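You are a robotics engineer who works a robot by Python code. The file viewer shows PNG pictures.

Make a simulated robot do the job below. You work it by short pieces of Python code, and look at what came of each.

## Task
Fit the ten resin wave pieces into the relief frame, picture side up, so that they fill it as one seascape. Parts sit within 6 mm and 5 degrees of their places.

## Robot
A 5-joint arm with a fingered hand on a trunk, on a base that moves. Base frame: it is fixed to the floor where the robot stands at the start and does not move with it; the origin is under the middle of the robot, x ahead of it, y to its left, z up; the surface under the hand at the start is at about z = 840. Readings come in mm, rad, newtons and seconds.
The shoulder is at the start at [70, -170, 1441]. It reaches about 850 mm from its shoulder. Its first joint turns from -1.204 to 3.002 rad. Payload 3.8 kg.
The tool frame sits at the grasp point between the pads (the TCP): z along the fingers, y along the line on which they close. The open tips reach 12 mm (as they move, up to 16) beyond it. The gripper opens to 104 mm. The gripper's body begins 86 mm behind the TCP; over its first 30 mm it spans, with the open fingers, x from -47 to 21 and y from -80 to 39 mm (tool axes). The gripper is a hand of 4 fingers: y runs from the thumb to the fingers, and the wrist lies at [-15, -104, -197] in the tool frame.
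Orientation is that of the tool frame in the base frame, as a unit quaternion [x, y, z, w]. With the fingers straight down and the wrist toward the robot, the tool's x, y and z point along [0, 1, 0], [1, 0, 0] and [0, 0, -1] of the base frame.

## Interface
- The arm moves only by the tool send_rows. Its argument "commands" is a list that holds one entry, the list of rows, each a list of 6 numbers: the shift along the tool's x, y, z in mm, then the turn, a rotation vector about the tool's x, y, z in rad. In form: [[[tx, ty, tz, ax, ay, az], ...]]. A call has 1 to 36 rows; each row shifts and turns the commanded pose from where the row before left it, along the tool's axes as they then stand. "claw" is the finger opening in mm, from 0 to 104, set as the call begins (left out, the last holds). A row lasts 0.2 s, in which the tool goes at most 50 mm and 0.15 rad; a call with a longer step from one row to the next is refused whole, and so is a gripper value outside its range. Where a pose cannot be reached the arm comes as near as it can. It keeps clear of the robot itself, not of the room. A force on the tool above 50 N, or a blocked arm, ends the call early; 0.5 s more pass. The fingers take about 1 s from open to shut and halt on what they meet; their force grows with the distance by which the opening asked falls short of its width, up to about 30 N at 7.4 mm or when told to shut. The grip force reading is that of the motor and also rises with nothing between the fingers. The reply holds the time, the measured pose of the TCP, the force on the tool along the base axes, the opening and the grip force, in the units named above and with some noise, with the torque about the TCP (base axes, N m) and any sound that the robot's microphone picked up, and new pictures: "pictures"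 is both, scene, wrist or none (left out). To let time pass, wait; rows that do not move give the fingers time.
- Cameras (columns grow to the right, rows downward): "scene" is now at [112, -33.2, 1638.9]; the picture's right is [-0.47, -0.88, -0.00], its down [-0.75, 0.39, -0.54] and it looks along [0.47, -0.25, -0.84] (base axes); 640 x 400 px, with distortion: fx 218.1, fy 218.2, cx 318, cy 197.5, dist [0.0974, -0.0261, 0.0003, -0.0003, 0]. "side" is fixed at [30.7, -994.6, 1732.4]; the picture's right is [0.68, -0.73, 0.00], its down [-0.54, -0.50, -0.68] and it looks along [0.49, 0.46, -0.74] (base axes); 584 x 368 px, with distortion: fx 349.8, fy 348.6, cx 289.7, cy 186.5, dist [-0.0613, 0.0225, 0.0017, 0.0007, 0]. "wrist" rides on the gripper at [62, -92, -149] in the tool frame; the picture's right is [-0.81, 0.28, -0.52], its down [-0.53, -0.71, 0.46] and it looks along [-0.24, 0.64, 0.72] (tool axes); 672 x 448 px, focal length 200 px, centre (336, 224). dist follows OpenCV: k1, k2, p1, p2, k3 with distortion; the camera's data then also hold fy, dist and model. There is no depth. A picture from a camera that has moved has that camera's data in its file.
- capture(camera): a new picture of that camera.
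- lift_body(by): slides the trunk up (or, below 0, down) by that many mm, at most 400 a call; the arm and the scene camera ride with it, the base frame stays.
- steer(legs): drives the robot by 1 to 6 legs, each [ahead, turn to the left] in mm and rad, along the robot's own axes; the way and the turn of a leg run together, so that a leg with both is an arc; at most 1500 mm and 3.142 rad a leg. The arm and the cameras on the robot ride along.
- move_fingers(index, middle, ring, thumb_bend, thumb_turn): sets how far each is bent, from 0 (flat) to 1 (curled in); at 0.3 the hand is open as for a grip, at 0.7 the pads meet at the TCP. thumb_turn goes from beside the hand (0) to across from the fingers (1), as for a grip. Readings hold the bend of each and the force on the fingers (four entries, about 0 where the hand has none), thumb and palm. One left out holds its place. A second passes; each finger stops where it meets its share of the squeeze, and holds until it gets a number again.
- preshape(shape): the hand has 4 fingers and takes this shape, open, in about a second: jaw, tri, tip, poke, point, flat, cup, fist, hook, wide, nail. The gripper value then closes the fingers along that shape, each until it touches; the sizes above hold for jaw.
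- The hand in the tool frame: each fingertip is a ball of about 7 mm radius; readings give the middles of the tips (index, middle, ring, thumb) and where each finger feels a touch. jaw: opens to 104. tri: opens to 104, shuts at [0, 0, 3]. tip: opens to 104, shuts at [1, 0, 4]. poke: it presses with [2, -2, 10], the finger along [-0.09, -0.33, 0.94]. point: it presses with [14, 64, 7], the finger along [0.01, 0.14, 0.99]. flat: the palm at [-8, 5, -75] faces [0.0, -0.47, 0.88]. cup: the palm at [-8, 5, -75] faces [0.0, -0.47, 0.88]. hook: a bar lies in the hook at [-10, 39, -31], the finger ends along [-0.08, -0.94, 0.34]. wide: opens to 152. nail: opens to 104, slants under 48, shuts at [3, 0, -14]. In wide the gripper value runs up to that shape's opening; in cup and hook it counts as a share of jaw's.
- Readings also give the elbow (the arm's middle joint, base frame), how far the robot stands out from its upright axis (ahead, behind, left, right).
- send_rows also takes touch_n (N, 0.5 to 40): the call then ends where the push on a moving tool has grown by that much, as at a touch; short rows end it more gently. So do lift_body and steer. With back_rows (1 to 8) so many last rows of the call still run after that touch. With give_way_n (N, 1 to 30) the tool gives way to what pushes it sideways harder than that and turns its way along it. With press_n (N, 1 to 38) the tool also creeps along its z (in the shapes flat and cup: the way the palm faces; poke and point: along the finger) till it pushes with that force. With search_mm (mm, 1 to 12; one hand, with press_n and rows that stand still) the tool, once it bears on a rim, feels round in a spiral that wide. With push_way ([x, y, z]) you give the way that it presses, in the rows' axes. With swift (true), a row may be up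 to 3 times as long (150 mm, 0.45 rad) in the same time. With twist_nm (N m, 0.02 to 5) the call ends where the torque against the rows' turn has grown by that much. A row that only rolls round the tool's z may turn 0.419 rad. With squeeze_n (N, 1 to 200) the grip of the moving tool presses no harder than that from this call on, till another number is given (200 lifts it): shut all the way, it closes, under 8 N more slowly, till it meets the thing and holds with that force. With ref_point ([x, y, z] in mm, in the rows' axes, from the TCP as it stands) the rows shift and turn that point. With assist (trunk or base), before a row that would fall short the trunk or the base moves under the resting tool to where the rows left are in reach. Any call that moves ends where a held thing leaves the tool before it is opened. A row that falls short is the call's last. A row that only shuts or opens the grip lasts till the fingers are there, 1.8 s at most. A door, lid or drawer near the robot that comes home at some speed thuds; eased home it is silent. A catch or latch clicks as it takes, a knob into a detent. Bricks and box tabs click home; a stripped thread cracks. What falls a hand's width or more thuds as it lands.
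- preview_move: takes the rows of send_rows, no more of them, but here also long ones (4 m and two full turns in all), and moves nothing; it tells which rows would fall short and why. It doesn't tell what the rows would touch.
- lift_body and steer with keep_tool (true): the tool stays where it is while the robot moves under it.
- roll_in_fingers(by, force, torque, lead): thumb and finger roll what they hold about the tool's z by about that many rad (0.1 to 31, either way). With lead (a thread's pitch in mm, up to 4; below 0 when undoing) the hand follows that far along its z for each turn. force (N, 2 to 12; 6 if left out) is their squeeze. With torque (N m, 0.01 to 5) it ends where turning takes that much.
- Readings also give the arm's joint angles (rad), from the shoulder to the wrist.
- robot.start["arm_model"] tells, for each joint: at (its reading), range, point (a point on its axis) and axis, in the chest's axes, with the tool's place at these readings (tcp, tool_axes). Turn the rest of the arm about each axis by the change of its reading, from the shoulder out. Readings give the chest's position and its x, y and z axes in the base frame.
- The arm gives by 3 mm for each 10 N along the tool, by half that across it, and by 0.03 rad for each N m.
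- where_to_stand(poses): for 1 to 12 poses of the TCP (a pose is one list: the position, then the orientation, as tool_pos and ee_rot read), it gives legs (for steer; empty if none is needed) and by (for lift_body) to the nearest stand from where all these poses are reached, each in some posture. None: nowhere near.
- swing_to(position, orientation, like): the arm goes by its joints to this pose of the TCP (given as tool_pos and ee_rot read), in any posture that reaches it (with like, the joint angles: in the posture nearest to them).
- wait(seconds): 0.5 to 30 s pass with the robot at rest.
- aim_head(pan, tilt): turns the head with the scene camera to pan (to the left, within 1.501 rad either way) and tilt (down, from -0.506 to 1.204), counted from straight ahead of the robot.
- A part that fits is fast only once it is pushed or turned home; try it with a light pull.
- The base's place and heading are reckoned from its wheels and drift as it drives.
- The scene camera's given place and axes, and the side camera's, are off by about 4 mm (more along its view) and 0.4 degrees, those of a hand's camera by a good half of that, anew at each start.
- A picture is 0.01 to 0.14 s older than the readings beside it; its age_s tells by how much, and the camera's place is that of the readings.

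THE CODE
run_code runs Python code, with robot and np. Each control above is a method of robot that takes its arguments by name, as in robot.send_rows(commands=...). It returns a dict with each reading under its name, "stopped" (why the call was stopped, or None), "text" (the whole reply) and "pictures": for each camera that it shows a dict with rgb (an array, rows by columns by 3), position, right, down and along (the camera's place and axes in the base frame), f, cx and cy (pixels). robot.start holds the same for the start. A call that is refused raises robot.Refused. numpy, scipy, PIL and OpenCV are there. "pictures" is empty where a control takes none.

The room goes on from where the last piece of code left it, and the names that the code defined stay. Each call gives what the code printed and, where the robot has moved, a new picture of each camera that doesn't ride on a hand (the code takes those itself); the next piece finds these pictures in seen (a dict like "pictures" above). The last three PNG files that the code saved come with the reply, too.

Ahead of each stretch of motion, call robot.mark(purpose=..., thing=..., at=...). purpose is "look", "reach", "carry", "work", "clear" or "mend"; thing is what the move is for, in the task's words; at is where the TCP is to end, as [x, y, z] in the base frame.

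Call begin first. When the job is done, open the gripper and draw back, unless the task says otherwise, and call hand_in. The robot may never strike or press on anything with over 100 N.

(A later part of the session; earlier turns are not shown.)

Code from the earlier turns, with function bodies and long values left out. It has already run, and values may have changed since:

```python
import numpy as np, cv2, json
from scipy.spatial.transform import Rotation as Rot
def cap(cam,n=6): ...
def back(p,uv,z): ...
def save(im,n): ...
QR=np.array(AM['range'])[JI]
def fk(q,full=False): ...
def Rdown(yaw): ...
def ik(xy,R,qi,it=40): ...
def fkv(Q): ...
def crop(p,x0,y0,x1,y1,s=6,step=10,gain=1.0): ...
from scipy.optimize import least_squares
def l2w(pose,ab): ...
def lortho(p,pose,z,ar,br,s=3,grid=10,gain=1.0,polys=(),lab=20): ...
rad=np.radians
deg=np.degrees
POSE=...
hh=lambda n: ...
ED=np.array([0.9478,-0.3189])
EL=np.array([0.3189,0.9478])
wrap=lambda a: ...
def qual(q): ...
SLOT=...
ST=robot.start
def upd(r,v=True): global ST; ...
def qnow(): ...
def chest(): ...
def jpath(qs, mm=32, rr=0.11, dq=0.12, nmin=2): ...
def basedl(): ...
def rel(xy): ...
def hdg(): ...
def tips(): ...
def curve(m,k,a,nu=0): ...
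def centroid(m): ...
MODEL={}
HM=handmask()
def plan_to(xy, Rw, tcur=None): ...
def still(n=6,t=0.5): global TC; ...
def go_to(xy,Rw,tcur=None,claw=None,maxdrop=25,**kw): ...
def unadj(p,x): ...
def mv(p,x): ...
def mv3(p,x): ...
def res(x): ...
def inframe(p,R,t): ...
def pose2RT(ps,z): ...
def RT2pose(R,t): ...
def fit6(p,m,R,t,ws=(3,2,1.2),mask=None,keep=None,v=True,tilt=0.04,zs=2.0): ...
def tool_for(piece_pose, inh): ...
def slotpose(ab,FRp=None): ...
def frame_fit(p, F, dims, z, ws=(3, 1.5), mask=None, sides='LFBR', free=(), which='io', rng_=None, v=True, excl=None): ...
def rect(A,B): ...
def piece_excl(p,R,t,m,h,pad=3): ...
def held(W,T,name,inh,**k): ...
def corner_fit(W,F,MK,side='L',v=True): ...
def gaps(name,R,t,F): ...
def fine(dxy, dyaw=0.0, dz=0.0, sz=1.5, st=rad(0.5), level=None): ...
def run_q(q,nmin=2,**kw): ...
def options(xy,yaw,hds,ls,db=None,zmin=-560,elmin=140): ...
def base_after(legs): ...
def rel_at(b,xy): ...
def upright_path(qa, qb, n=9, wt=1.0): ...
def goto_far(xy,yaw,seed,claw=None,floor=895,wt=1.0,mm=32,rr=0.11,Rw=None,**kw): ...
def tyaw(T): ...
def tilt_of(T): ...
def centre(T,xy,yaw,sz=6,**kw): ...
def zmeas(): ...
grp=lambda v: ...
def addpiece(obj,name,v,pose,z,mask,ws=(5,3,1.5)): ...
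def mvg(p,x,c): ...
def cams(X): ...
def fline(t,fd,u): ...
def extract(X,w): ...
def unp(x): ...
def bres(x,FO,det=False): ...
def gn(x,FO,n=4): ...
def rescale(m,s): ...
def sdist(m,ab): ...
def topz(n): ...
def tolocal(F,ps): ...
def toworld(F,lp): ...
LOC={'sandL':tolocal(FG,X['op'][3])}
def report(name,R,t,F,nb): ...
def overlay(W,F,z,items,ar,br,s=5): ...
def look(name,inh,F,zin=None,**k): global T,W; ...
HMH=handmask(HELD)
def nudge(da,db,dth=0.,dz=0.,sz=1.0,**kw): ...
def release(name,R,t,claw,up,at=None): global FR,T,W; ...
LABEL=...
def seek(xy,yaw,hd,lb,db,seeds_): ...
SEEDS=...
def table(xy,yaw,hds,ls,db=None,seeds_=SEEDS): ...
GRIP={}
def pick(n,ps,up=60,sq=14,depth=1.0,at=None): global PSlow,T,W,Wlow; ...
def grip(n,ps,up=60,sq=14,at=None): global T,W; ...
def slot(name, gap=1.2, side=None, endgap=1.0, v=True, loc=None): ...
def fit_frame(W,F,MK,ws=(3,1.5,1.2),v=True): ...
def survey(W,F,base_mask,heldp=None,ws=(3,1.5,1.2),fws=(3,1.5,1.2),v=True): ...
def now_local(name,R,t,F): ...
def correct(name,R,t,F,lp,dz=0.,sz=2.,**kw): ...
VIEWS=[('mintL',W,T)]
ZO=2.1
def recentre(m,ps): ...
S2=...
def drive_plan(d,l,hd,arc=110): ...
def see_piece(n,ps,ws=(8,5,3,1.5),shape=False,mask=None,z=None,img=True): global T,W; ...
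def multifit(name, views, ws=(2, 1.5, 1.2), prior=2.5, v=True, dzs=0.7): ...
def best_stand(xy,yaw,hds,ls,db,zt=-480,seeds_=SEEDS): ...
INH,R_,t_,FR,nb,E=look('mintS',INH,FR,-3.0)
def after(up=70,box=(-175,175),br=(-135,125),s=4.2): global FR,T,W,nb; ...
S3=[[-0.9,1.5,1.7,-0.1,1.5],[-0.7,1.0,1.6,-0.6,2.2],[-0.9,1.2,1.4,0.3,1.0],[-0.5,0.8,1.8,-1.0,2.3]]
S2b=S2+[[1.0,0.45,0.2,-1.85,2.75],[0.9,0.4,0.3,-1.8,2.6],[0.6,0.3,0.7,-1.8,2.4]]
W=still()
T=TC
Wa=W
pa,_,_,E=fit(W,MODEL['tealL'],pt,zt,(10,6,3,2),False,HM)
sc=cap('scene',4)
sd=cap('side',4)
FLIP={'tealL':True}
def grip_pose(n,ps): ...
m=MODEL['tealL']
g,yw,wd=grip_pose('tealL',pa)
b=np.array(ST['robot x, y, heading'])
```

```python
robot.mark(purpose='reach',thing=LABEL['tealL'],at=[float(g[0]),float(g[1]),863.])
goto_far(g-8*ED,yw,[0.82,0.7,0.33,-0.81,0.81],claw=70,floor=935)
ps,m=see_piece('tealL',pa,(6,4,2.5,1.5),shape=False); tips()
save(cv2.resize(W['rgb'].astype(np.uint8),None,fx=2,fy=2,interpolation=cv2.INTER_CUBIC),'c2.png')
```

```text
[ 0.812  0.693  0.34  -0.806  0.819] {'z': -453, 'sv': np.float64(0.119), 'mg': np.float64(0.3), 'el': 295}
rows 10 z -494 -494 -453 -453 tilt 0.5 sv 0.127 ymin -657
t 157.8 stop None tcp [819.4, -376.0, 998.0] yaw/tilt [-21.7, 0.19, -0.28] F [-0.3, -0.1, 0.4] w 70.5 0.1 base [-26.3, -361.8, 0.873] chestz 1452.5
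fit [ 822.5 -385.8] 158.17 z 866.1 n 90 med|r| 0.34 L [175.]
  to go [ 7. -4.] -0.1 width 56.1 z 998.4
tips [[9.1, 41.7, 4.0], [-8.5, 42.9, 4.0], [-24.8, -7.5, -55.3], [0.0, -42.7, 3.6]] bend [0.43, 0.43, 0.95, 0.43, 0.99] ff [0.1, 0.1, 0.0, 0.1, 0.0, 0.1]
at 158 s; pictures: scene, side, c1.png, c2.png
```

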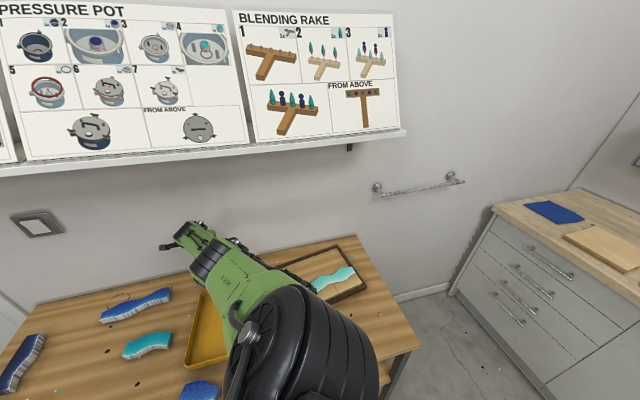

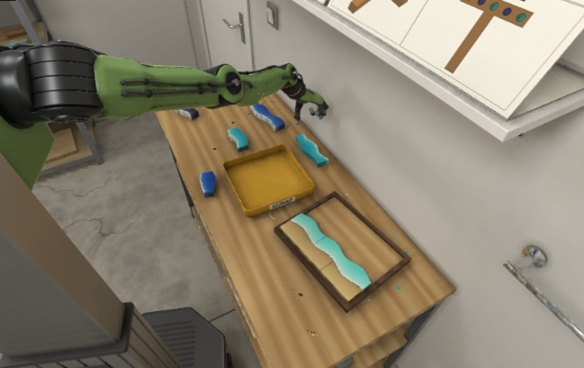

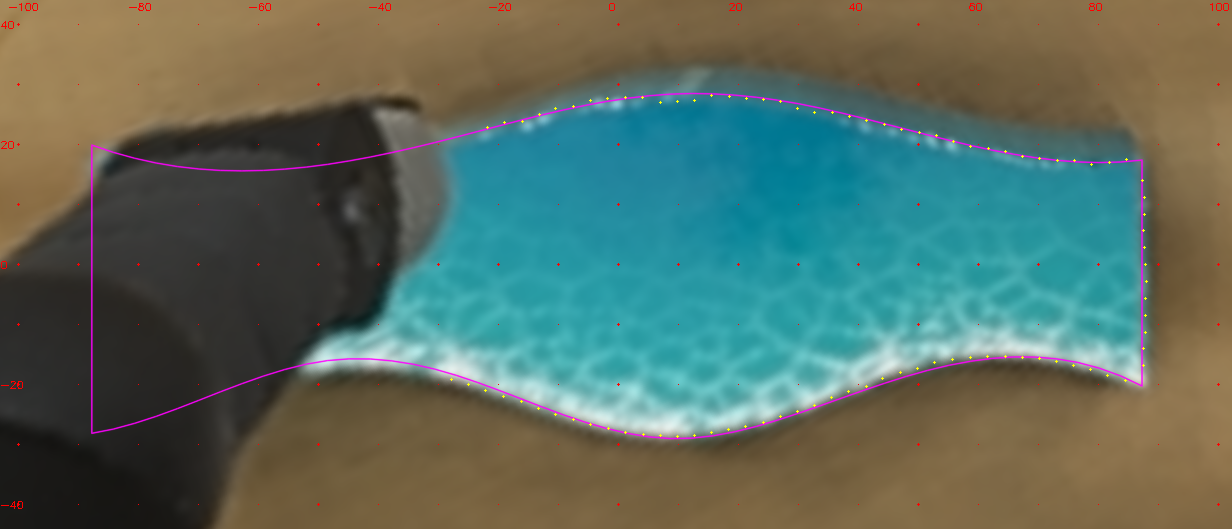

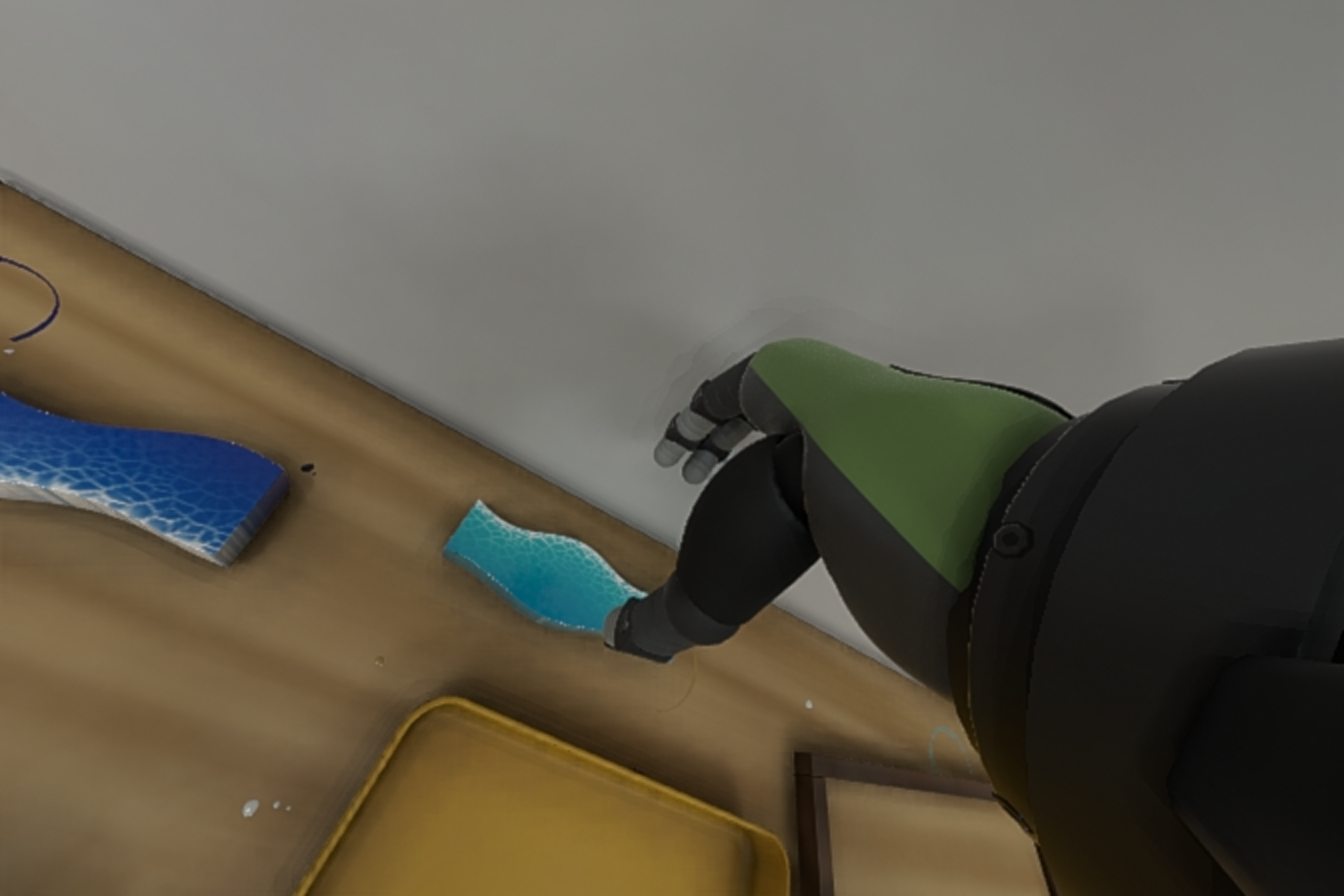

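```python
for uv in [(10,188),(400,400),(640,530),(850,643)]:
    P=back(W,np.array(uv)/2,840)[0]; print(P.round(1),(P[:2]@ED).round(1))
print('tcp d',T[0][:2]@ED, 'grip d',grip_pose('tealL',ps)[0]@ED)
save(lortho(W,np.r_[ps[:2],ps[2]-np.pi],842,(-150,100),(-130,130),4,gain=1.5),'c1.png')
save(crop(W,290,150,420,290,7,gain=1.5),'c2.png')
```

```text
[1033.2  -26.6  840. ] 987.8
[ 952.5 -247.1  840. ] 981.6
[ 879.  -449.2  840. ] 976.4
[ 788.3 -700.8  840. ] 970.6
tcp d 894.9214846010823 grip d 902.788975648238
at 158 s; pictures: c1.png, c2.png
```

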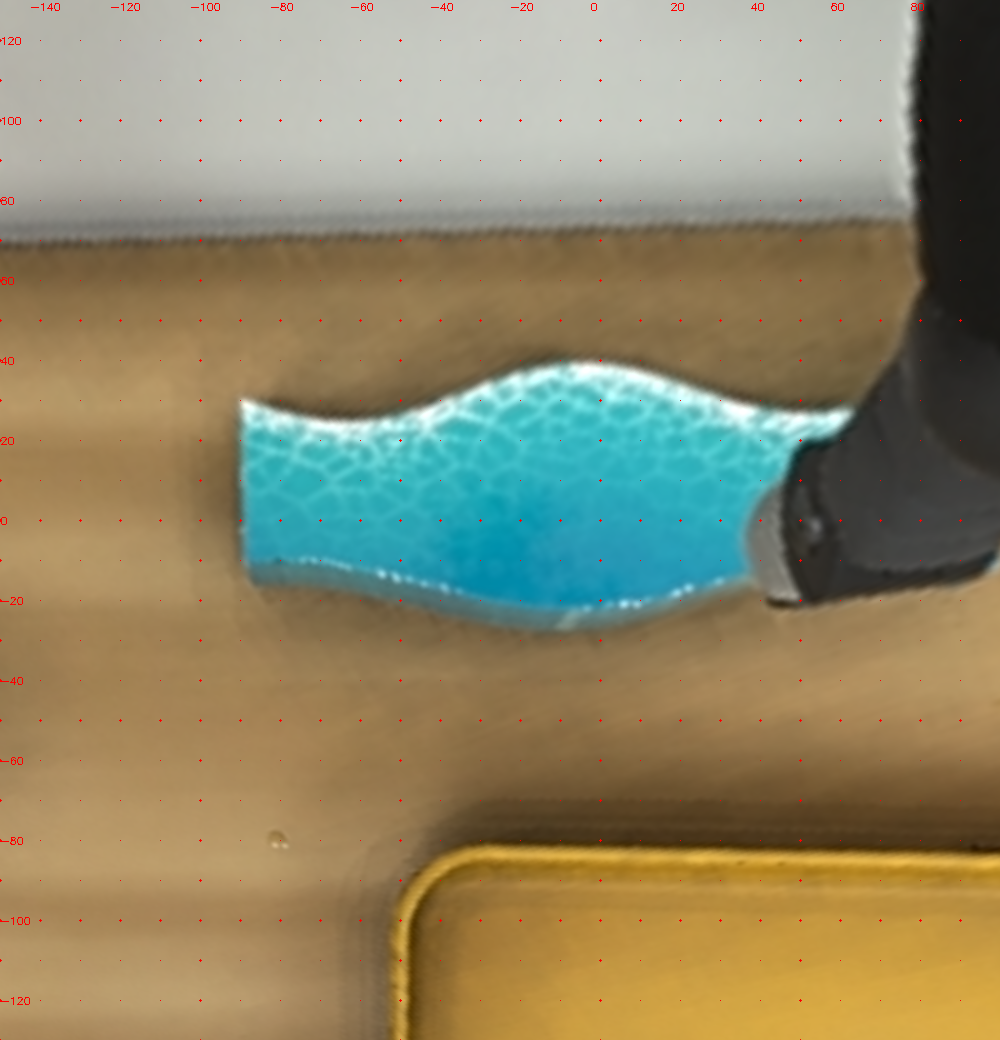

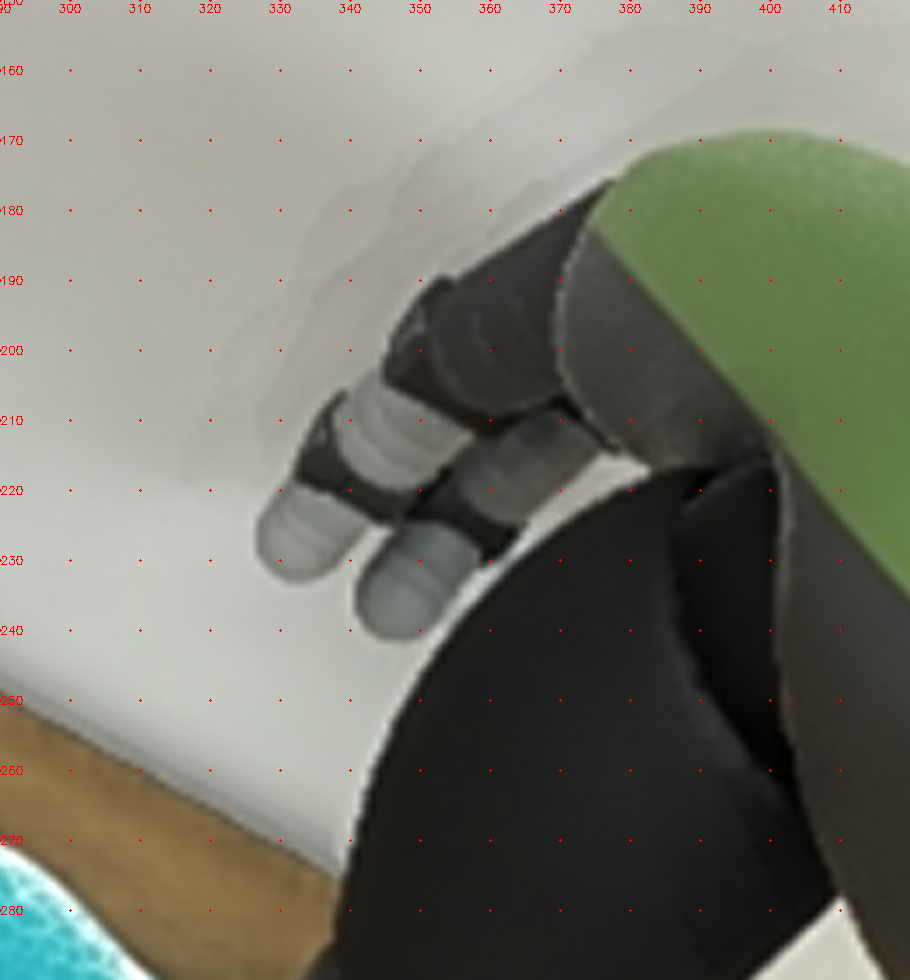

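```python
n='tealL'; g,yw,wd=grip_pose(n,ps); centre(T,g,yw)
upd(robot.lift_body(by=float(840+hh(n)+26-zmeas())))
ps,m=see_piece(n,ps,(4,2,1.5),shape=True)
```

```text
fine dz 12.1 tilt [-0.01 -0.21] xy err [-0.  0.]
t 158.9 stop None tcp [825.3, -381.5, 1009.3] yaw/tilt [-21.6, 0.13, 0.22] F [-0.3, -0.1, 0.2] w 70.5 0.0 base [-26.2, -361.8, 0.873] chestz 1452.5
t 160.8 stop None tcp [823.4, -381.5, 896.8] yaw/tilt [-21.76, 0.22, 0.29] F [0.4, -1.1, 0.3] w 70.5 0.1 base [-26.2, -361.8, 0.873] chestz 1339.9
fit [ 824.1 -386. ] 158.4 z 866.1 n 79 med|r| 0.4 L [175.]
fit [ 824.4 -385.9] 158.68 z 866.1 n 80 med|r| 0.06 L [175.9]
  to go [ 0.6 -0.1] 0.2 width 56.1 z 896.3
at 161 s; pictures: scene, side, c1.png
```

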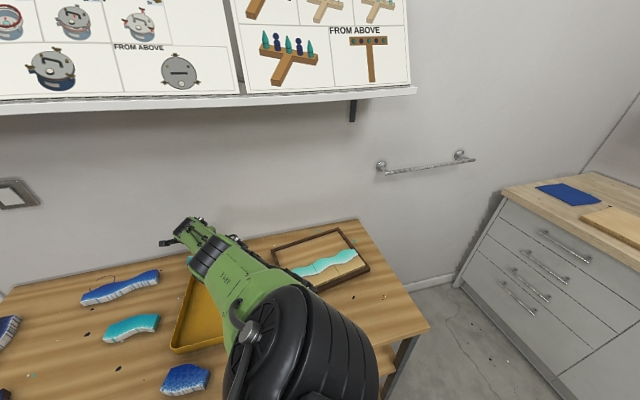

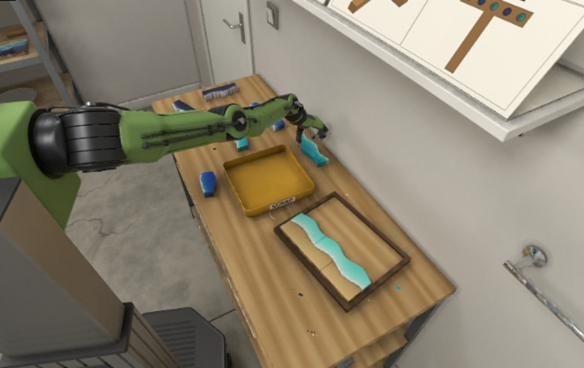

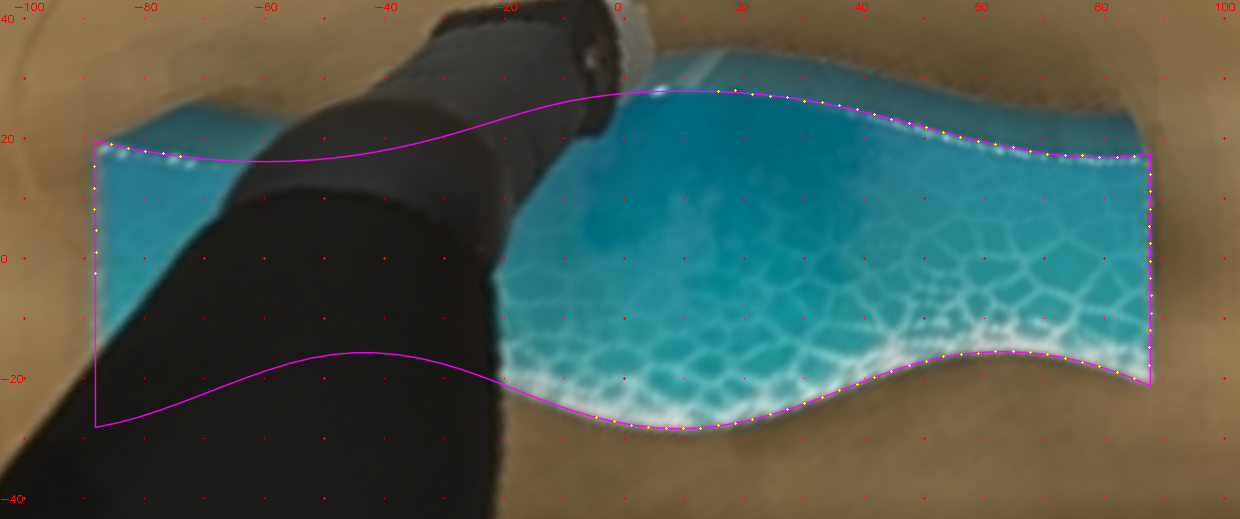

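```python
vs=[(v[1],ps,840+ZO+hh(n),HM) for v in VIEWS if v[0]=='tealL_t']
vs[0]=(vs[0][0],np.r_[822.5,-385.8,rad(158.2)],vs[0][2],HM)
m,pss,zs=multifit(n,vs); MODEL[n],ps=recentre(m,pss[-1]); print({k:v.round(1).tolist() for k,v in MODEL[n].items()})
SP=527*ED-500*EL
INH=pick(n,ps,up=75,at=[float(SP[0]),float(SP[1]),864.])
```

```text
tealL L [175.8] n [90, 81] dz [-0.  0.] centroid [-0.3  0.1]
{'a': [-87.9, 88.0], 'f': [-28.2, -22.0, -16.3, -18.2, -25.0, -28.4, -24.6, -17.5, -15.8, -21.2], 'b': [19.4, 16.4, 16.7, 20.5, 26.3, 27.9, 26.5, 22.2, 17.8, 17.5]}
t 162.4 stop None tcp [825.3, -380.4, 863.2] yaw/tilt [-21.6, 0.22, 0.29] F [-0.3, 0.4, 0.1] w 70.5 0.1 base [-26.2, -361.8, 0.873] chestz 1305.0
fit [ 824.6 -385.2] 158.77 z 866.1 n 75 med|r| 0.14 L [175.8]
  to go [ 0.8 -1. ] 0.3 width 55.5 z 863.5
t 164.2 stop None tcp [825.2, -380.4, 862.6] yaw/tilt [-21.6, 0.22, 0.29] F [-0.2, 0.6, 0.3] w 51.0 13.9 base [-26.2, -361.8, 0.873] chestz 1305.0
tips [[9.2, 31.8, 4.5], [-9.2, 31.1, 3.8], [-24.9, -7.3, -56.8], [0.3, -34.1, 3.6]] bend [0.5, 0.51, 0.96, 0.5, 1.0] ff [2.6, 3.5, 0.0, 0.0, 6.1, 0.0]
fit [ 824.2 -384.9] 158.66 z 866.3 n 78 med|r| 0.09 L [175.8]
  inh [-5.3  0.4 -2.1]
t 166.1 stop None tcp [825.0, -380.5, 935.9] yaw/tilt [-21.6, 0.28, 0.19] F [0.0, -1.0, -1.5] w 48.0 14.0 base [-26.3, -361.8, 0.873] chestz 1381.3
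fit6 [ 822.4 -386.6  939.7] th 158.82 tilt a,b [1.83 0.18] n 78 med 0.11
  inh [-5.6 -0.2 -2.2] F [-0.2, -0.8, -2.0]
tips [[9.2, 31.8, 4.5], [-9.2, 31.1, 3.8], [-24.6, -5.1, -65.1], [0.3, -34.1, 3.6]] bend [0.51, 0.52, 1.0, 0.51, 1.0] ff [6.5, 7.6, 0.0, 0.1, 13.7, 0.0]
at 167 s; pictures: scene, side, c1.png
```

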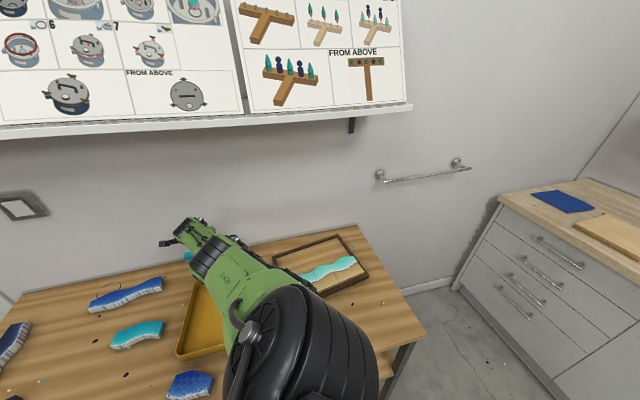

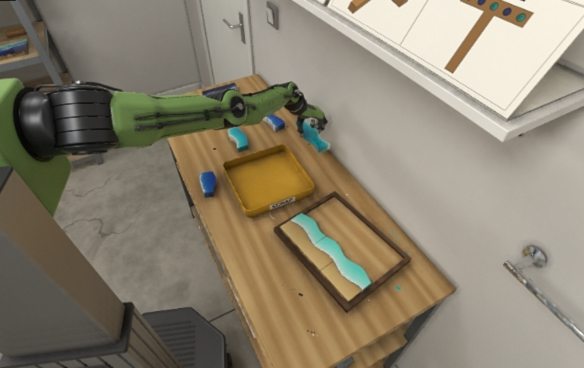

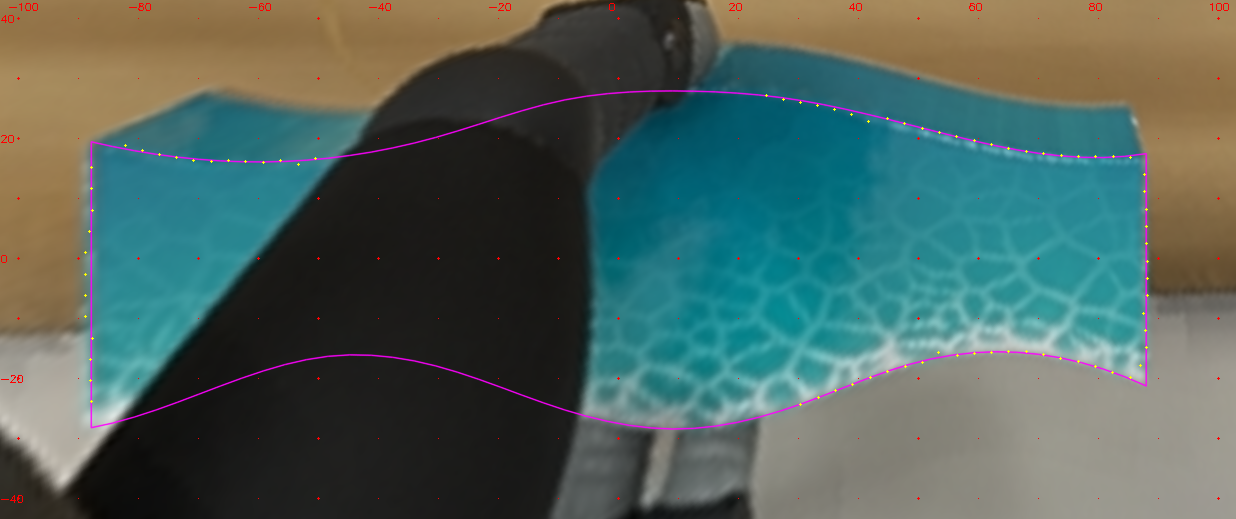

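```python
lp=slot(n,gap=1.3); pw=toworld(FR,lp); print(pw,pw[:2]@ED,pw[:2]@EL)
ls=range(-1010,-860,25)
for nm,xy,yw_,sd in [('down',SP,rad(-100),S2b),('regrip',SP,rad(80),S3),('slot',pw[:2],pw[2],SEEDS)]:
    print(nm); table(xy,yw_,[66,72,78],ls,85,sd)
```

```text
slot [-62.1   2.2] 0.0 front [2.3 2.  2.3 2.  1.8 0.9 2.9 3.5] wall [1. 1.] mate None back 82.7
[ 571.393 -659.264   -0.185] 751.805125712001 -442.6333191290011
down
66 
72 -935:-533/0.12/r2.6
78 -985:-482/0.15/r2.6
regrip
66 -1010:-268/0.35/r2.1 -985:-297/0.37/r2.0 -960:-322/0.38/r1.9 -935:-346/0.38/r1.9 -910:-367/0.38/r1.8 -885:-388/0.36/r1.7
72 -1010:-329/0.37/r2.0 -985:-352/0.38/r1.9 -960:-373/0.38/r1.8 -935:-393/0.37/r1.7 -910:-412/0.35/r1.6 -885:-431/0.34/r1.5
78 -1010:-376/0.37/r1.9 -985:-396/0.37/r1.8 -960:-416/0.36/r1.7 -935:-435/0.35/r1.6 -910:-453/0.34/r1.5 -885:-472/0.33/r1.4
slot
66 -935:-366/0.10/r0.9 -910:-445/0.14/r1.0 -885:-494/0.13/r1.1
72 -960:-410/0.14/r1.0 -935:-467/0.14/r1.0 -910:-507/0.12/r1.1 -885:-538/0.11/r1.1
78 -985:-409/0.16/r1.0 -960:-458/0.15/r1.0
at 167 s; pictures: none, as the robot has not moved
```

```python
def scan(hd,lb,db=85):
    for l in (-560,-530,-500,-470,-440):
        o=[]
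        for yw_ in (-100,-90,-80,-70,-60):
            xy=527*ED+l*EL; r1=seek(xy,rad(yw_),hd,lb,db,S2b); r2=seek(xy,rad(yw_+180),hd,lb,db,S3)
            o.append(f"{yw_}: "+' | '.join('-' if r is None else f"{r[1]['z']}/{r[1]['sv']:.2f}/m{r[1]['mg']:.1f}" for r in (r1,r2)))
        print(l,'   '.join(o))
scan(72,-935); print(); scan(75,-955)
```

```text
-560 -100: - | -439/0.34/m0.2   -90: - | -436/0.39/m0.2   -80: -557/0.12/m0.1 | -430/0.41/m0.2   -70: - | -422/0.41/m0.2   -60: - | -412/0.41/m0.2
-530 -100: - | -416/0.35/m0.2   -90: -558/0.11/m0.2 | -412/0.39/m0.2   -80: - | -406/0.40/m0.2   -70: - | -397/0.40/m0.2   -60: - | -386/0.39/m0.2
-500 -100: -533/0.12/m0.2 | -393/0.37/m0.2   -90: - | -387/0.39/m0.2   -80: - | -379/0.39/m0.3   -70: - | -368/0.39/m0.2   -60: - | -355/0.38/m0.2
-470 -100: - | -369/0.38/m0.2   -90: - | -360/0.38/m0.3   -80: - | -349/0.38/m0.3   -70: - | -335/0.37/m0.3   -60: - | -318/0.35/m0.3
-440 -100: - | -343/0.38/m0.3   -90: - | -330/0.37/m0.3   -80: - | -314/0.36/m0.3   -70: - | -295/0.34/m0.3   -60: - | -270/0.31/m0.3

-560 -100: - | -444/0.34/m0.2   -90: - | -441/0.39/m0.2   -80: - | -434/0.41/m0.2   -70: -541/0.13/m0.1 | -426/0.41/m0.2   -60: - | -415/0.40/m0.2
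-530 -100: - | -422/0.35/m0.2   -90: - | -418/0.39/m0.2   -80: - | -411/0.40/m0.2   -70: - | -401/0.40/m0.2   -60: - | -389/0.39/m0.2
-500 -100: -519/0.14/m0.2 | -399/0.36/m0.2   -90: - | -393/0.39/m0.2   -80: - | -384/0.39/m0.2   -70: - | -372/0.38/m0.2   -60: - | -358/0.37/m0.2
-470 -100: - | -375/0.37/m0.2   -90: - | -366/0.38/m0.3   -80: - | -354/0.38/m0.3   -70: - | -339/0.36/m0.3   -60: - | -321/0.35/m0.3
-440 -100: - | -349/0.37/m0.2   -90: - | -336/0.37/m0.3   -80: - | -320/0.35/m0.3   -70: - | -300/0.33/m0.3   -60: - | -275/0.30/m0.3
at 167 s; pictures: none, as the robot has not moved
```

```python
hd,lb,db=74,-948,85
r1=seek(SP,rad(-100),hd,lb,db,S2b); r2=seek(SP,rad(80),hd,lb,db,S3); r3=seek(pw[:2],pw[2],hd,lb,db,SEEDS)
print(r1,r2,r3,sep='\n')
bxy=db*ED+lb*EL; c,C=chest(); off=C.T@(c-np.r_[ST['robot x, y, heading'][:2],0])
Cn=Rot.from_rotvec([0,0,rad(hd)]).as_matrix(); cn=np.r_[bxy,0]+Cn@off*[1,1,0]
def simpath(qa,qb,wt=1.0,Cn=None,cn=None,step=2):
    Qs,pp,rows=jpath(upright_path(qa,qb,wt=wt)); print('rows',len(rows))
    for q in list(Qs[::step])+[Qs[-1]]:
        p,R,pts,axs=fk(q,True); P=cn+Cn@p; Rw=Cn@R; el=cn+Cn@pts[2]; wr=P+Rw@[-15,-104,-197]
        print(q.round(2),'d,l,z',round(P[:2]@ED),round(P[:2]@EL),round(p[2]),'yaw',round(deg(np.arctan2(Rw[1,1],Rw[0,1]))),'tilt',round(deg(np.arccos(-Rw[2,2])),1),'elbow',round(el[:2]@ED),round(el[:2]@EL),round(pts[2,2]),'wrist',round(wr[:2]@ED),round(wr[:2]@EL),qual(q)['sv'])
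simpath(qnow(),r1[0],1.0,Cn,cn); simpath(r1[0],r2[0],1.0,Cn,cn); simpath(r2[0],r3[0],1.0,Cn,cn)
```

```text
(array([ 0.796,  0.446,  0.306, -1.732,  2.616]), {'z': -525, 'sv': np.float64(0.136), 'mg': np.float64(0.27), 'el': 332})
(array([-0.912,  1.815,  1.715, -0.079,  1.732]), {'z': -397, 'sv': np.float64(0.365), 'mg': np.float64(0.24), 'el': 424})
(array([ 0.713,  0.751,  0.411, -0.912,  1.031]), {'z': -459, 'sv': np.float64(0.144), 'mg': np.float64(0.38), 'el': 291})
rows 23
[ 0.84  0.7   0.32 -0.8   0.8 ] d,l,z 725 -388 -443 yaw 2 tilt 0.3 elbow 460 -646 -150 wrist 632 -439 0.122
[ 0.8   0.72  0.34 -0.86  0.91] d,l,z 733 -408 -449 yaw -4 tilt 1.0 elbow 465 -654 -155 wrist 640 -450 0.132
[ 0.76  0.74  0.37 -0.93  1.04] d,l,z 742 -433 -456 yaw -12 tilt 2.0 elbow 470 -664 -161 wrist 647 -461 0.145
[ 0.71  0.76  0.4  -1.02  1.19] d,l,z 750 -461 -463 yaw -22 tilt 2.7 elbow 475 -674 -167 wrist 654 -473 0.159
[ 0.67  0.76  0.43 -1.11  1.37] d,l,z 749 -488 -475 yaw -32 tilt 3.3 elbow 477 -683 -175 wrist 655 -482 0.171
[ 0.63  0.76  0.44 -1.22  1.56] d,l,z 743 -516 -486 yaw -45 tilt 3.3 elbow 476 -688 -181 wrist 653 -489 0.181
[ 0.62  0.73  0.44 -1.33  1.76] d,l,z 723 -533 -499 yaw -57 tilt 3.3 elbow 470 -687 -188 wrist 642 -487 0.184
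[ 0.63  0.69  0.42 -1.43  1.96] d,l,z 693 -542 -514 yaw -68 tilt 3.0 elbow 458 -681 -194 wrist 622 -479 0.181
[ 0.66  0.64  0.39 -1.52  2.14] d,l,z 655 -540 -524 yaw -79 tilt 2.5 elbow 443 -669 -198 wrist 596 -464 0.173
[ 0.7   0.58  0.37 -1.6   2.31] d,l,z 614 -530 -530 yaw -87 tilt 2.0 elbow 426 -655 -199 wrist 566 -444 0.162
[ 0.74  0.52  0.34 -1.66  2.45] d,l,z 575 -517 -531 yaw -93 tilt 1.2 elbow 408 -640 -198 wrist 536 -423 0.151
[ 0.78  0.47  0.32 -1.71  2.57] d,l,z 541 -504 -528 yaw -98 tilt 0.4 elbow 393 -628 -195 wrist 508 -405 0.14
code94:10: RuntimeWarning: invalid value encountered in arccos
  print(q.round(2),'d,l,z',round(P[:2]@ED),round(P[:2]@EL),round(p[2]),'yaw',round(deg(np.arctan2(Rw[1,1],Rw[0,1]))),'tilt',round(deg(np.arccos(-Rw[2,2])),1),'elbow',round(el[:2]@ED),round(el[:2]@EL),round(pts[2,2]),'wrist',round(wr[:2]@ED),round(wr[:2]@EL),qual(q)['sv'])
[ 0.8   0.45  0.31 -1.73  2.62] d,l,z 527 -498 -525 yaw -100 tilt nan elbow 386 -622 -193 wrist 496 -397 0.136
rows 36
[ 0.8   0.45  0.31 -1.73  2.62] d,l,z 527 -498 -525 yaw -100 tilt nan elbow 386 -622 -193 wrist 496 -397 0.136
[ 0.72  0.45  0.38 -1.7   2.55] d,l,z 537 -509 -543 yaw -95 tilt 0.7 elbow 389 -639 -210 wrist 499 -413 0.132
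[ 0.63  0.47  0.47 -1.66  2.48] d,l,z 550 -523 -561 yaw -90 tilt 1.3 elbow 393 -660 -228 wrist 503 -433 0.131
[ 0.52  0.48  0.57 -1.62  2.4 ] d,l,z 564 -539 -579 yaw -84 tilt 1.8 elbow 399 -685 -246 wrist 507 -457 0.132
[ 0.41  0.5   0.67 -1.56  2.31] d,l,z 578 -558 -595 yaw -76 tilt 2.2 elbow 405 -715 -262 wrist 510 -486 0.136
[ 0.28  0.52  0.79 -1.5   2.22] d,l,z 592 -578 -607 yaw -67 tilt 2.3 elbow 413 -750 -275 wrist 512 -518 0.144
[ 0.15  0.55  0.92 -1.42  2.12] d,l,z 606 -599 -616 yaw -57 tilt 2.3 elbow 423 -787 -282 wrist 515 -553 0.155
[ 0.01  0.58  1.04 -1.33  2.03] d,l,z 619 -619 -618 yaw -47 tilt 2.3 elbow 436 -827 -283 wrist 518 -591 0.167
[-0.13  0.63  1.17 -1.23  1.94] d,l,z 631 -636 -613 yaw -35 tilt 2.8 elbow 451 -865 -275 wrist 522 -629 0.178
[-0.27  0.7   1.29 -1.12  1.87] d,l,z 642 -648 -599 yaw -23 tilt 3.7 elbow 471 -900 -258 wrist 529 -665 0.183
[-0.41  0.79  1.4  -0.99  1.81] d,l,z 650 -652 -580 yaw -10 tilt 4.9 elbow 493 -926 -232 wrist 538 -694 0.169
[-0.54  0.9   1.5  -0.85  1.76] d,l,z 653 -645 -554 yaw 4 tilt 6.0 elbow 519 -939 -197 wrist 549 -713 0.122
[-0.64  1.02  1.57 -0.72  1.73] d,l,z 650 -629 -525 yaw 17 tilt 6.7 elbow 544 -937 -159 wrist 560 -719 0.042
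[-0.73  1.17  1.62 -0.58  1.72] d,l,z 638 -605 -497 yaw 31 tilt 6.7 elbow 565 -921 -119 wrist 570 -712 0.053
[-0.79  1.31  1.66 -0.46  1.72] d,l,z 621 -577 -470 yaw 43 tilt 6.2 elbow 580 -894 -82 wrist 576 -694 0.143
[-0.84  1.46  1.68 -0.34  1.72] d,l,z 599 -550 -446 yaw 54 tilt 5.2 elbow 588 -862 -47 wrist 577 -671 0.22
[-0.87  1.59  1.7  -0.24  1.72] d,l,z 574 -528 -427 yaw 64 tilt 3.6 elbow 588 -829 -18 wrist 574 -645 0.282
[-0.9   1.71  1.71 -0.15  1.72] d,l,z 549 -511 -411 yaw 73 tilt 1.8 elbow 584 -798 6 wrist 566 -621 0.33
[-0.91  1.81  1.71 -0.08  1.73] d,l,z 527 -498 -397 yaw 80 tilt nan elbow 576 -770 27 wrist 557 -598 0.365
[-0.91  1.81  1.71 -0.08  1.73] d,l,z 527 -498 -397 yaw 80 tilt nan elbow 576 -770 27 wrist 557 -598 0.365
rows 24
[-0.91  1.81  1.71 -0.08  1.73] d,l,z 527 -498 -397 yaw 80 tilt nan elbow 576 -770 27 wrist 557 -598 0.365
[-0.89  1.67  1.69 -0.14  1.7 ] d,l,z 559 -518 -417 yaw 72 tilt 2.2 elbow 586 -809 -2 wrist 574 -629 0.328
[-0.85  1.49  1.65 -0.22  1.65] d,l,z 593 -546 -443 yaw 62 tilt 4.2 elbow 589 -853 -39 wrist 588 -665 0.269
[-0.79  1.3   1.59 -0.31  1.6 ] d,l,z 623 -581 -477 yaw 50 tilt 5.7 elbow 579 -898 -86 wrist 593 -701 0.187
[-0.69  1.1   1.51 -0.41  1.53] d,l,z 643 -610 -517 yaw 38 tilt 6.5 elbow 556 -930 -138 wrist 587 -723 0.084
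[-0.54  0.92  1.41 -0.52  1.46] d,l,z 652 -619 -555 yaw 27 tilt 6.6 elbow 524 -935 -191 wrist 575 -720 0.019
[-0.35  0.79  1.27 -0.62  1.39] d,l,z 656 -601 -582 yaw 17 tilt 6.0 elbow 494 -910 -234 wrist 565 -687 0.088
[-0.13  0.71  1.11 -0.7   1.32] d,l,z 661 -563 -591 yaw 10 tilt 5.2 elbow 473 -863 -258 wrist 563 -635 0.117
[ 0.08  0.68  0.95 -0.77  1.25] d,l,z 675 -519 -579 yaw 5 tilt 4.5 elbow 462 -809 -260 wrist 572 -580 0.125
[ 0.27  0.69  0.79 -0.82  1.18] d,l,z 698 -483 -551 yaw 0 tilt 4.1 elbow 461 -759 -245 wrist 591 -534 0.129
[ 0.45  0.7   0.64 -0.86  1.12] d,l,z 719 -459 -518 yaw -4 tilt 3.0 elbow 463 -720 -221 wrist 612 -500 0.131
[ 0.59  0.73  0.51 -0.89  1.07] d,l,z 737 -445 -486 yaw -8 tilt 1.6 elbow 468 -691 -194 wrist 632 -480 0.136
[ 0.71  0.75  0.41 -0.91  1.03] d,l,z 751 -440 -459 yaw -11 tilt nan elbow 474 -673 -168 wrist 650 -470 0.144
[ 0.71  0.75  0.41 -0.91  1.03] d,l,z 751 -440 -459 yaw -11 tilt nan elbow 474 -673 -168 wrist 650 -470 0.144
at 167 s; pictures: none, as the robot has not moved
```

```python
print(QR)
TIPS=np.array([[15,55,12],[-15,55,12],[0,-55,12.]])
def piece_pts(name,inh):
    m=MODEL[name]; P=np.array([[a,b,-hh(name)] for a in m['a'] for b in (-29,29)],float); return P@inh[0].T+inh[1]
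def floor_path(qa,qb,zf,pts=TIPS,n=11,wt=1.0):
    # as upright_path, but the lowest point of hand and load stays above zf (chest frame)
    pa,Ra=fk(qa); pb,Rb=fk(qb); Qs=np.array(upright_path(qa,qb,n,wt)); U=np.linspace(0,1,n)
    def rs(x):
        Q=np.vstack([qa,x.reshape(-1,5),qb]); p,R,_,_=fkv(Q); low=p[:,2:3]+R[:,2]@pts.T
        return np.r_[(wt*R[1:-1,:2,2]/0.05).ravel(),(np.diff(Q,2,axis=0)/0.02).ravel(),((p-(pa+U[:,None]*(pb-pa)))[1:-1]/[80,80,60]).ravel(),(np.maximum(0,zf-low[1:-1])/1.5).ravel()]
    lo=np.tile(np.minimum(QR[:,0]+0.05,np.minimum(qa,qb)-1e-6),n-2); hi=np.tile(np.maximum(QR[:,1]-0.05,np.maximum(qa,qb)+1e-6),n-2)
    s=least_squares(rs,np.clip(Qs[1:-1].ravel(),lo+1e-9,hi-1e-9),bounds=(lo,hi)); return list(np.vstack([qa,s.x.reshape(-1,5),qb]))
def show(path,pts,Cn,cn,step=3,**k):
    Qs,pp,rows=jpath(path,**k); rows=np.array(rows); print('rows',len(rows),'max step',np.linalg.norm(rows[:,:3],axis=1).max().round(1),np.linalg.norm(rows[:,3:],axis=1).max().round(3))
    for q in list(Qs[::step])+[Qs[-1]]:
        p,R,ps_,axs=fk(q,True); P=cn+Cn@p; Rw=Cn@R; J=np.vstack([np.cross(axs,p-ps_).T/300,axs.T])
        print(q.round(2),'d,l,z',round(P[:2]@ED),round(P[:2]@EL),round(p[2]),'low',round((p[2]+R[2]@pts.T).min()),'yaw',round(deg(np.arctan2(Rw[1,1],Rw[0,1]))),'tilt',round(deg(np.arccos(min(1,-Rw[2,2]))),1),'sv6',np.linalg.svd(J,compute_uv=False)[-1].round(2))
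for zf in (-560,): show(floor_path(r1[0],r2[0],zf),TIPS,Cn,cn)
PP=piece_pts(n,INH)*[-1,-1,1]
for zf in (-560,-520): show(floor_path(r2[0],r3[0],zf,PP),PP,Cn,cn)
```

```text
[[-1.152  2.967]
 [-0.401  2.566]
 [ 0.035  2.513]
 [-2.007  2.007]
 [-3.002  3.002]]
rows 36 max step 17.0 0.116
[ 0.8   0.45  0.31 -1.73  2.62] d,l,z 527 -498 -525 low -537 yaw -100 tilt 0.0 sv6 0.17
[ 0.69  0.48  0.45 -1.72  2.5 ] d,l,z 551 -506 -535 low -549 yaw -93 tilt 1.4 sv6 0.19
[ 0.56  0.51  0.62 -1.69  2.36] d,l,z 579 -518 -543 low -557 yaw -83 tilt 2.5 sv6 0.23
[ 0.41  0.56  0.82 -1.65  2.2 ] d,l,z 604 -532 -545 low -560 yaw -71 tilt 3.2 sv6 0.28
[ 0.23  0.6   1.04 -1.57  2.04] d,l,z 622 -549 -547 low -561 yaw -55 tilt 3.5 sv6 0.33
[ 0.02  0.66  1.26 -1.45  1.89] d,l,z 630 -568 -547 low -560 yaw -37 tilt 4.2 sv6 0.39
[-0.21  0.74  1.45 -1.27  1.77] d,l,z 630 -592 -543 low -560 yaw -18 tilt 5.4 sv6 0.41
[-0.44  0.86  1.6  -1.05  1.7 ] d,l,z 627 -607 -529 low -547 yaw 2 tilt 6.9 sv6 0.37
[-0.62  1.04  1.69 -0.81  1.67] d,l,z 621 -601 -502 low -521 yaw 21 tilt 7.8 sv6 0.27
[-0.75  1.25  1.73 -0.58  1.68] d,l,z 606 -576 -470 low -489 yaw 40 tilt 7.4 sv6 0.23
[-0.83  1.47  1.73 -0.38  1.69] d,l,z 584 -544 -440 low -458 yaw 56 tilt 5.8 sv6 0.26
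[-0.88  1.66  1.73 -0.21  1.71] d,l,z 554 -517 -416 low -431 yaw 69 tilt 3.0 sv6 0.32
[-0.91  1.81  1.71 -0.08  1.73] d,l,z 527 -498 -397 low -409 yaw 80 tilt 0.0 sv6 0.38
[-0.91  1.81  1.71 -0.08  1.73] d,l,z 527 -498 -397 low -409 yaw 80 tilt 0.0 sv6 0.38
rows 24 max step 24.4 0.109
[-0.91  1.81  1.71 -0.08  1.73] d,l,z 527 -498 -397 low -422 yaw 80 tilt 0.0 sv6 0.38
[-0.87  1.59  1.7  -0.21  1.68] d,l,z 566 -530 -428 low -454 yaw 67 tilt 3.3 sv6 0.32
[-0.79  1.31  1.67 -0.39  1.61] d,l,z 604 -574 -471 low -499 yaw 50 tilt 5.9 sv6 0.27
[-0.6   1.03  1.58 -0.59  1.51] d,l,z 629 -591 -514 low -542 yaw 32 tilt 8.1 sv6 0.3
[-0.3   0.84  1.4  -0.76  1.4 ] d,l,z 650 -552 -534 low -561 yaw 17 tilt 9.4 sv6 0.36
[ 0.02  0.74  1.13 -0.87  1.29] d,l,z 674 -500 -535 low -561 yaw 6 tilt 8.0 sv6 0.33
[ 0.3   0.71  0.85 -0.91  1.19] d,l,z 704 -464 -517 low -544 yaw -2 tilt 5.3 sv6 0.25
[ 0.54  0.72  0.6  -0.92  1.1 ] d,l,z 733 -445 -486 low -513 yaw -7 tilt 2.7 sv6 0.18
[ 0.71  0.75  0.41 -0.91  1.03] d,l,z 751 -440 -459 low -484 yaw -11 tilt 0.0 sv6 0.16
[ 0.71  0.75  0.41 -0.91  1.03] d,l,z 751 -440 -459 low -484 yaw -11 tilt 0.0 sv6 0.16
rows 24 max step 20.5 0.11
[-0.91  1.81  1.71 -0.08  1.73] d,l,z 527 -498 -397 low -422 yaw 80 tilt 0.0 sv6 0.38
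[-0.87  1.6   1.73 -0.24  1.68] d,l,z 558 -528 -425 low -452 yaw 67 tilt 3.5 sv6 0.31
[-0.78  1.33  1.73 -0.45  1.61] d,l,z 588 -562 -460 low -489 yaw 51 tilt 6.7 sv6 0.25
[-0.57  1.06  1.67 -0.69  1.52] d,l,z 614 -565 -488 low -517 yaw 32 tilt 10.1 sv6 0.28
[-0.26  0.87  1.49 -0.87  1.4 ] d,l,z 643 -520 -493 low -520 yaw 17 tilt 12.2 sv6 0.36
[ 0.06  0.76  1.21 -0.97  1.29] d,l,z 676 -475 -494 low -521 yaw 5 tilt 9.9 sv6 0.35
[ 0.33  0.73  0.9  -0.98  1.18] d,l,z 708 -450 -489 low -516 yaw -3 tilt 6.1 sv6 0.26
[ 0.55  0.73  0.62 -0.95  1.1 ] d,l,z 734 -440 -475 low -501 yaw -7 tilt 2.8 sv6 0.19
[ 0.71  0.75  0.41 -0.91  1.03] d,l,z 751 -440 -459 low -484 yaw -11 tilt 0.0 sv6 0.16
[ 0.71  0.75  0.41 -0.91  1.03] d,l,z 751 -440 -459 low -484 yaw -11 tilt 0.0 sv6 0.16
at 167 s; pictures: none, as the robot has not moved
```

```python
def goto2(xy,yaw,seed,pts=TIPS,floor=898,claw=None,Rw=None,wt=1.0,mm=32,rr=0.11,go=True,**kw):
    Rt=Rdown(yaw-hdg()) if Rw is None else chest()[1].T@Rw
    b=np.array(ST['robot x, y, heading']); b[2]=hdg()
    r_=ik(rel_at(b,xy),Rt,seed,80); assert r_ is not None,'no posture'
    q=r_[0]; dz=zmeas()-fk(qnow())[0][2]; path=floor_path(qnow(),q,floor-dz,pts,wt=wt); Qs,pp,rows=jpath(path,mm=mm,rr=rr)
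    low=min((p[2]+R[2]@pts.T).min() for p,R in pp)+dz; tl=max(deg(np.arccos(min(1,-R[2,2]))) for p,R in pp)
    print(q.round(2),qual(q),'rows',len(rows),'lowest',round(low),'max tilt',round(tl,1),'end z',round(pp[-1][0][2]+dz)); assert low>floor-5 and tl<20,'too low'
    r=robot.preview_move(commands=[rows]); assert 'every row' in r['text'],r['text']
    if claw is not None: kw['claw']=claw
    if go: return upd(robot.send_rows(commands=[rows],**kw))
upd(robot.lift_body(by=72))
legs=drive_plan(85,-948,74); upd(robot.steer(legs=legs)); print(basedl(),deg(hdg()))
W=still(); T=TC; INH,R_,t_,E=held(W,T,n,INH,tilt=0.03); print(INH[1].round(1))
FR,nb=survey(W,FR,np.maximum(HMH,piece_excl(W,R_,t_,MODEL[n],hh(n)-1,2)),fws=(10,6,3,1.5))
save(lortho(W,np.r_[600*ED-480*EL,rad(-18.6)],842,(-280,300),(-200,220),2,grid=20,gain=1.4,lab=40),'c1.png')
```

```text
t 168.1 stop None tcp [826.4, -380.5, 1008.6] yaw/tilt [-21.6, 0.28, 0.19] F [-0.1, 0.8, -1.0] w 48.0 14.2 base [-26.3, -361.8, 0.873] chestz 1451.7
legs [[-110.0, 0.398], [-379.273, 0.0], [-110.0, 0.02]] max d 85
t 173.1 stop None tcp [566.5, -606.5, 1008.6] yaw/tilt [2.43, 0.08, 0.08] F [-1.0, 0.1, -1.8] w 48.0 14.9 base [-218.3, -937.5, 1.297] chestz 1452.4
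[  92.06 -958.18   74.31] 74.13330596234543
fit6 [ 565.9 -612.4 1010.8] th 182.42 tilt a,b [1.12 2.56] n 75 med 0.13
[-5.2  0.6 -1.9]
frame [ 554.3 -726. ] -11.09 {'Lo': (35, -0.01), 'Ro': (47, -0.6), 'Fo': (28, -0.0), 'Bo': (12, -0.21)}
   sandL [-57.8 -89.3] 0.16 ends [-151.    35.9] n 118 moved [0.2 0.2] 0.04
   sandS [ 91.7 -85.7] -0.55 ends [ 35.8 147.6] n 35 moved [-1.1  1.6] -0.69
   mintL [ 56.5 -45. ] 0.52 ends [-36.9 149.4] n 116 moved [ 0.2 -0.1] -0.13
   mintS [-94.1 -44.1] 0.47 ends [-150.3  -37.3] n 144 moved [0.2 0.2] 0.17
at 174 s; pictures: scene, side, c1.png
```

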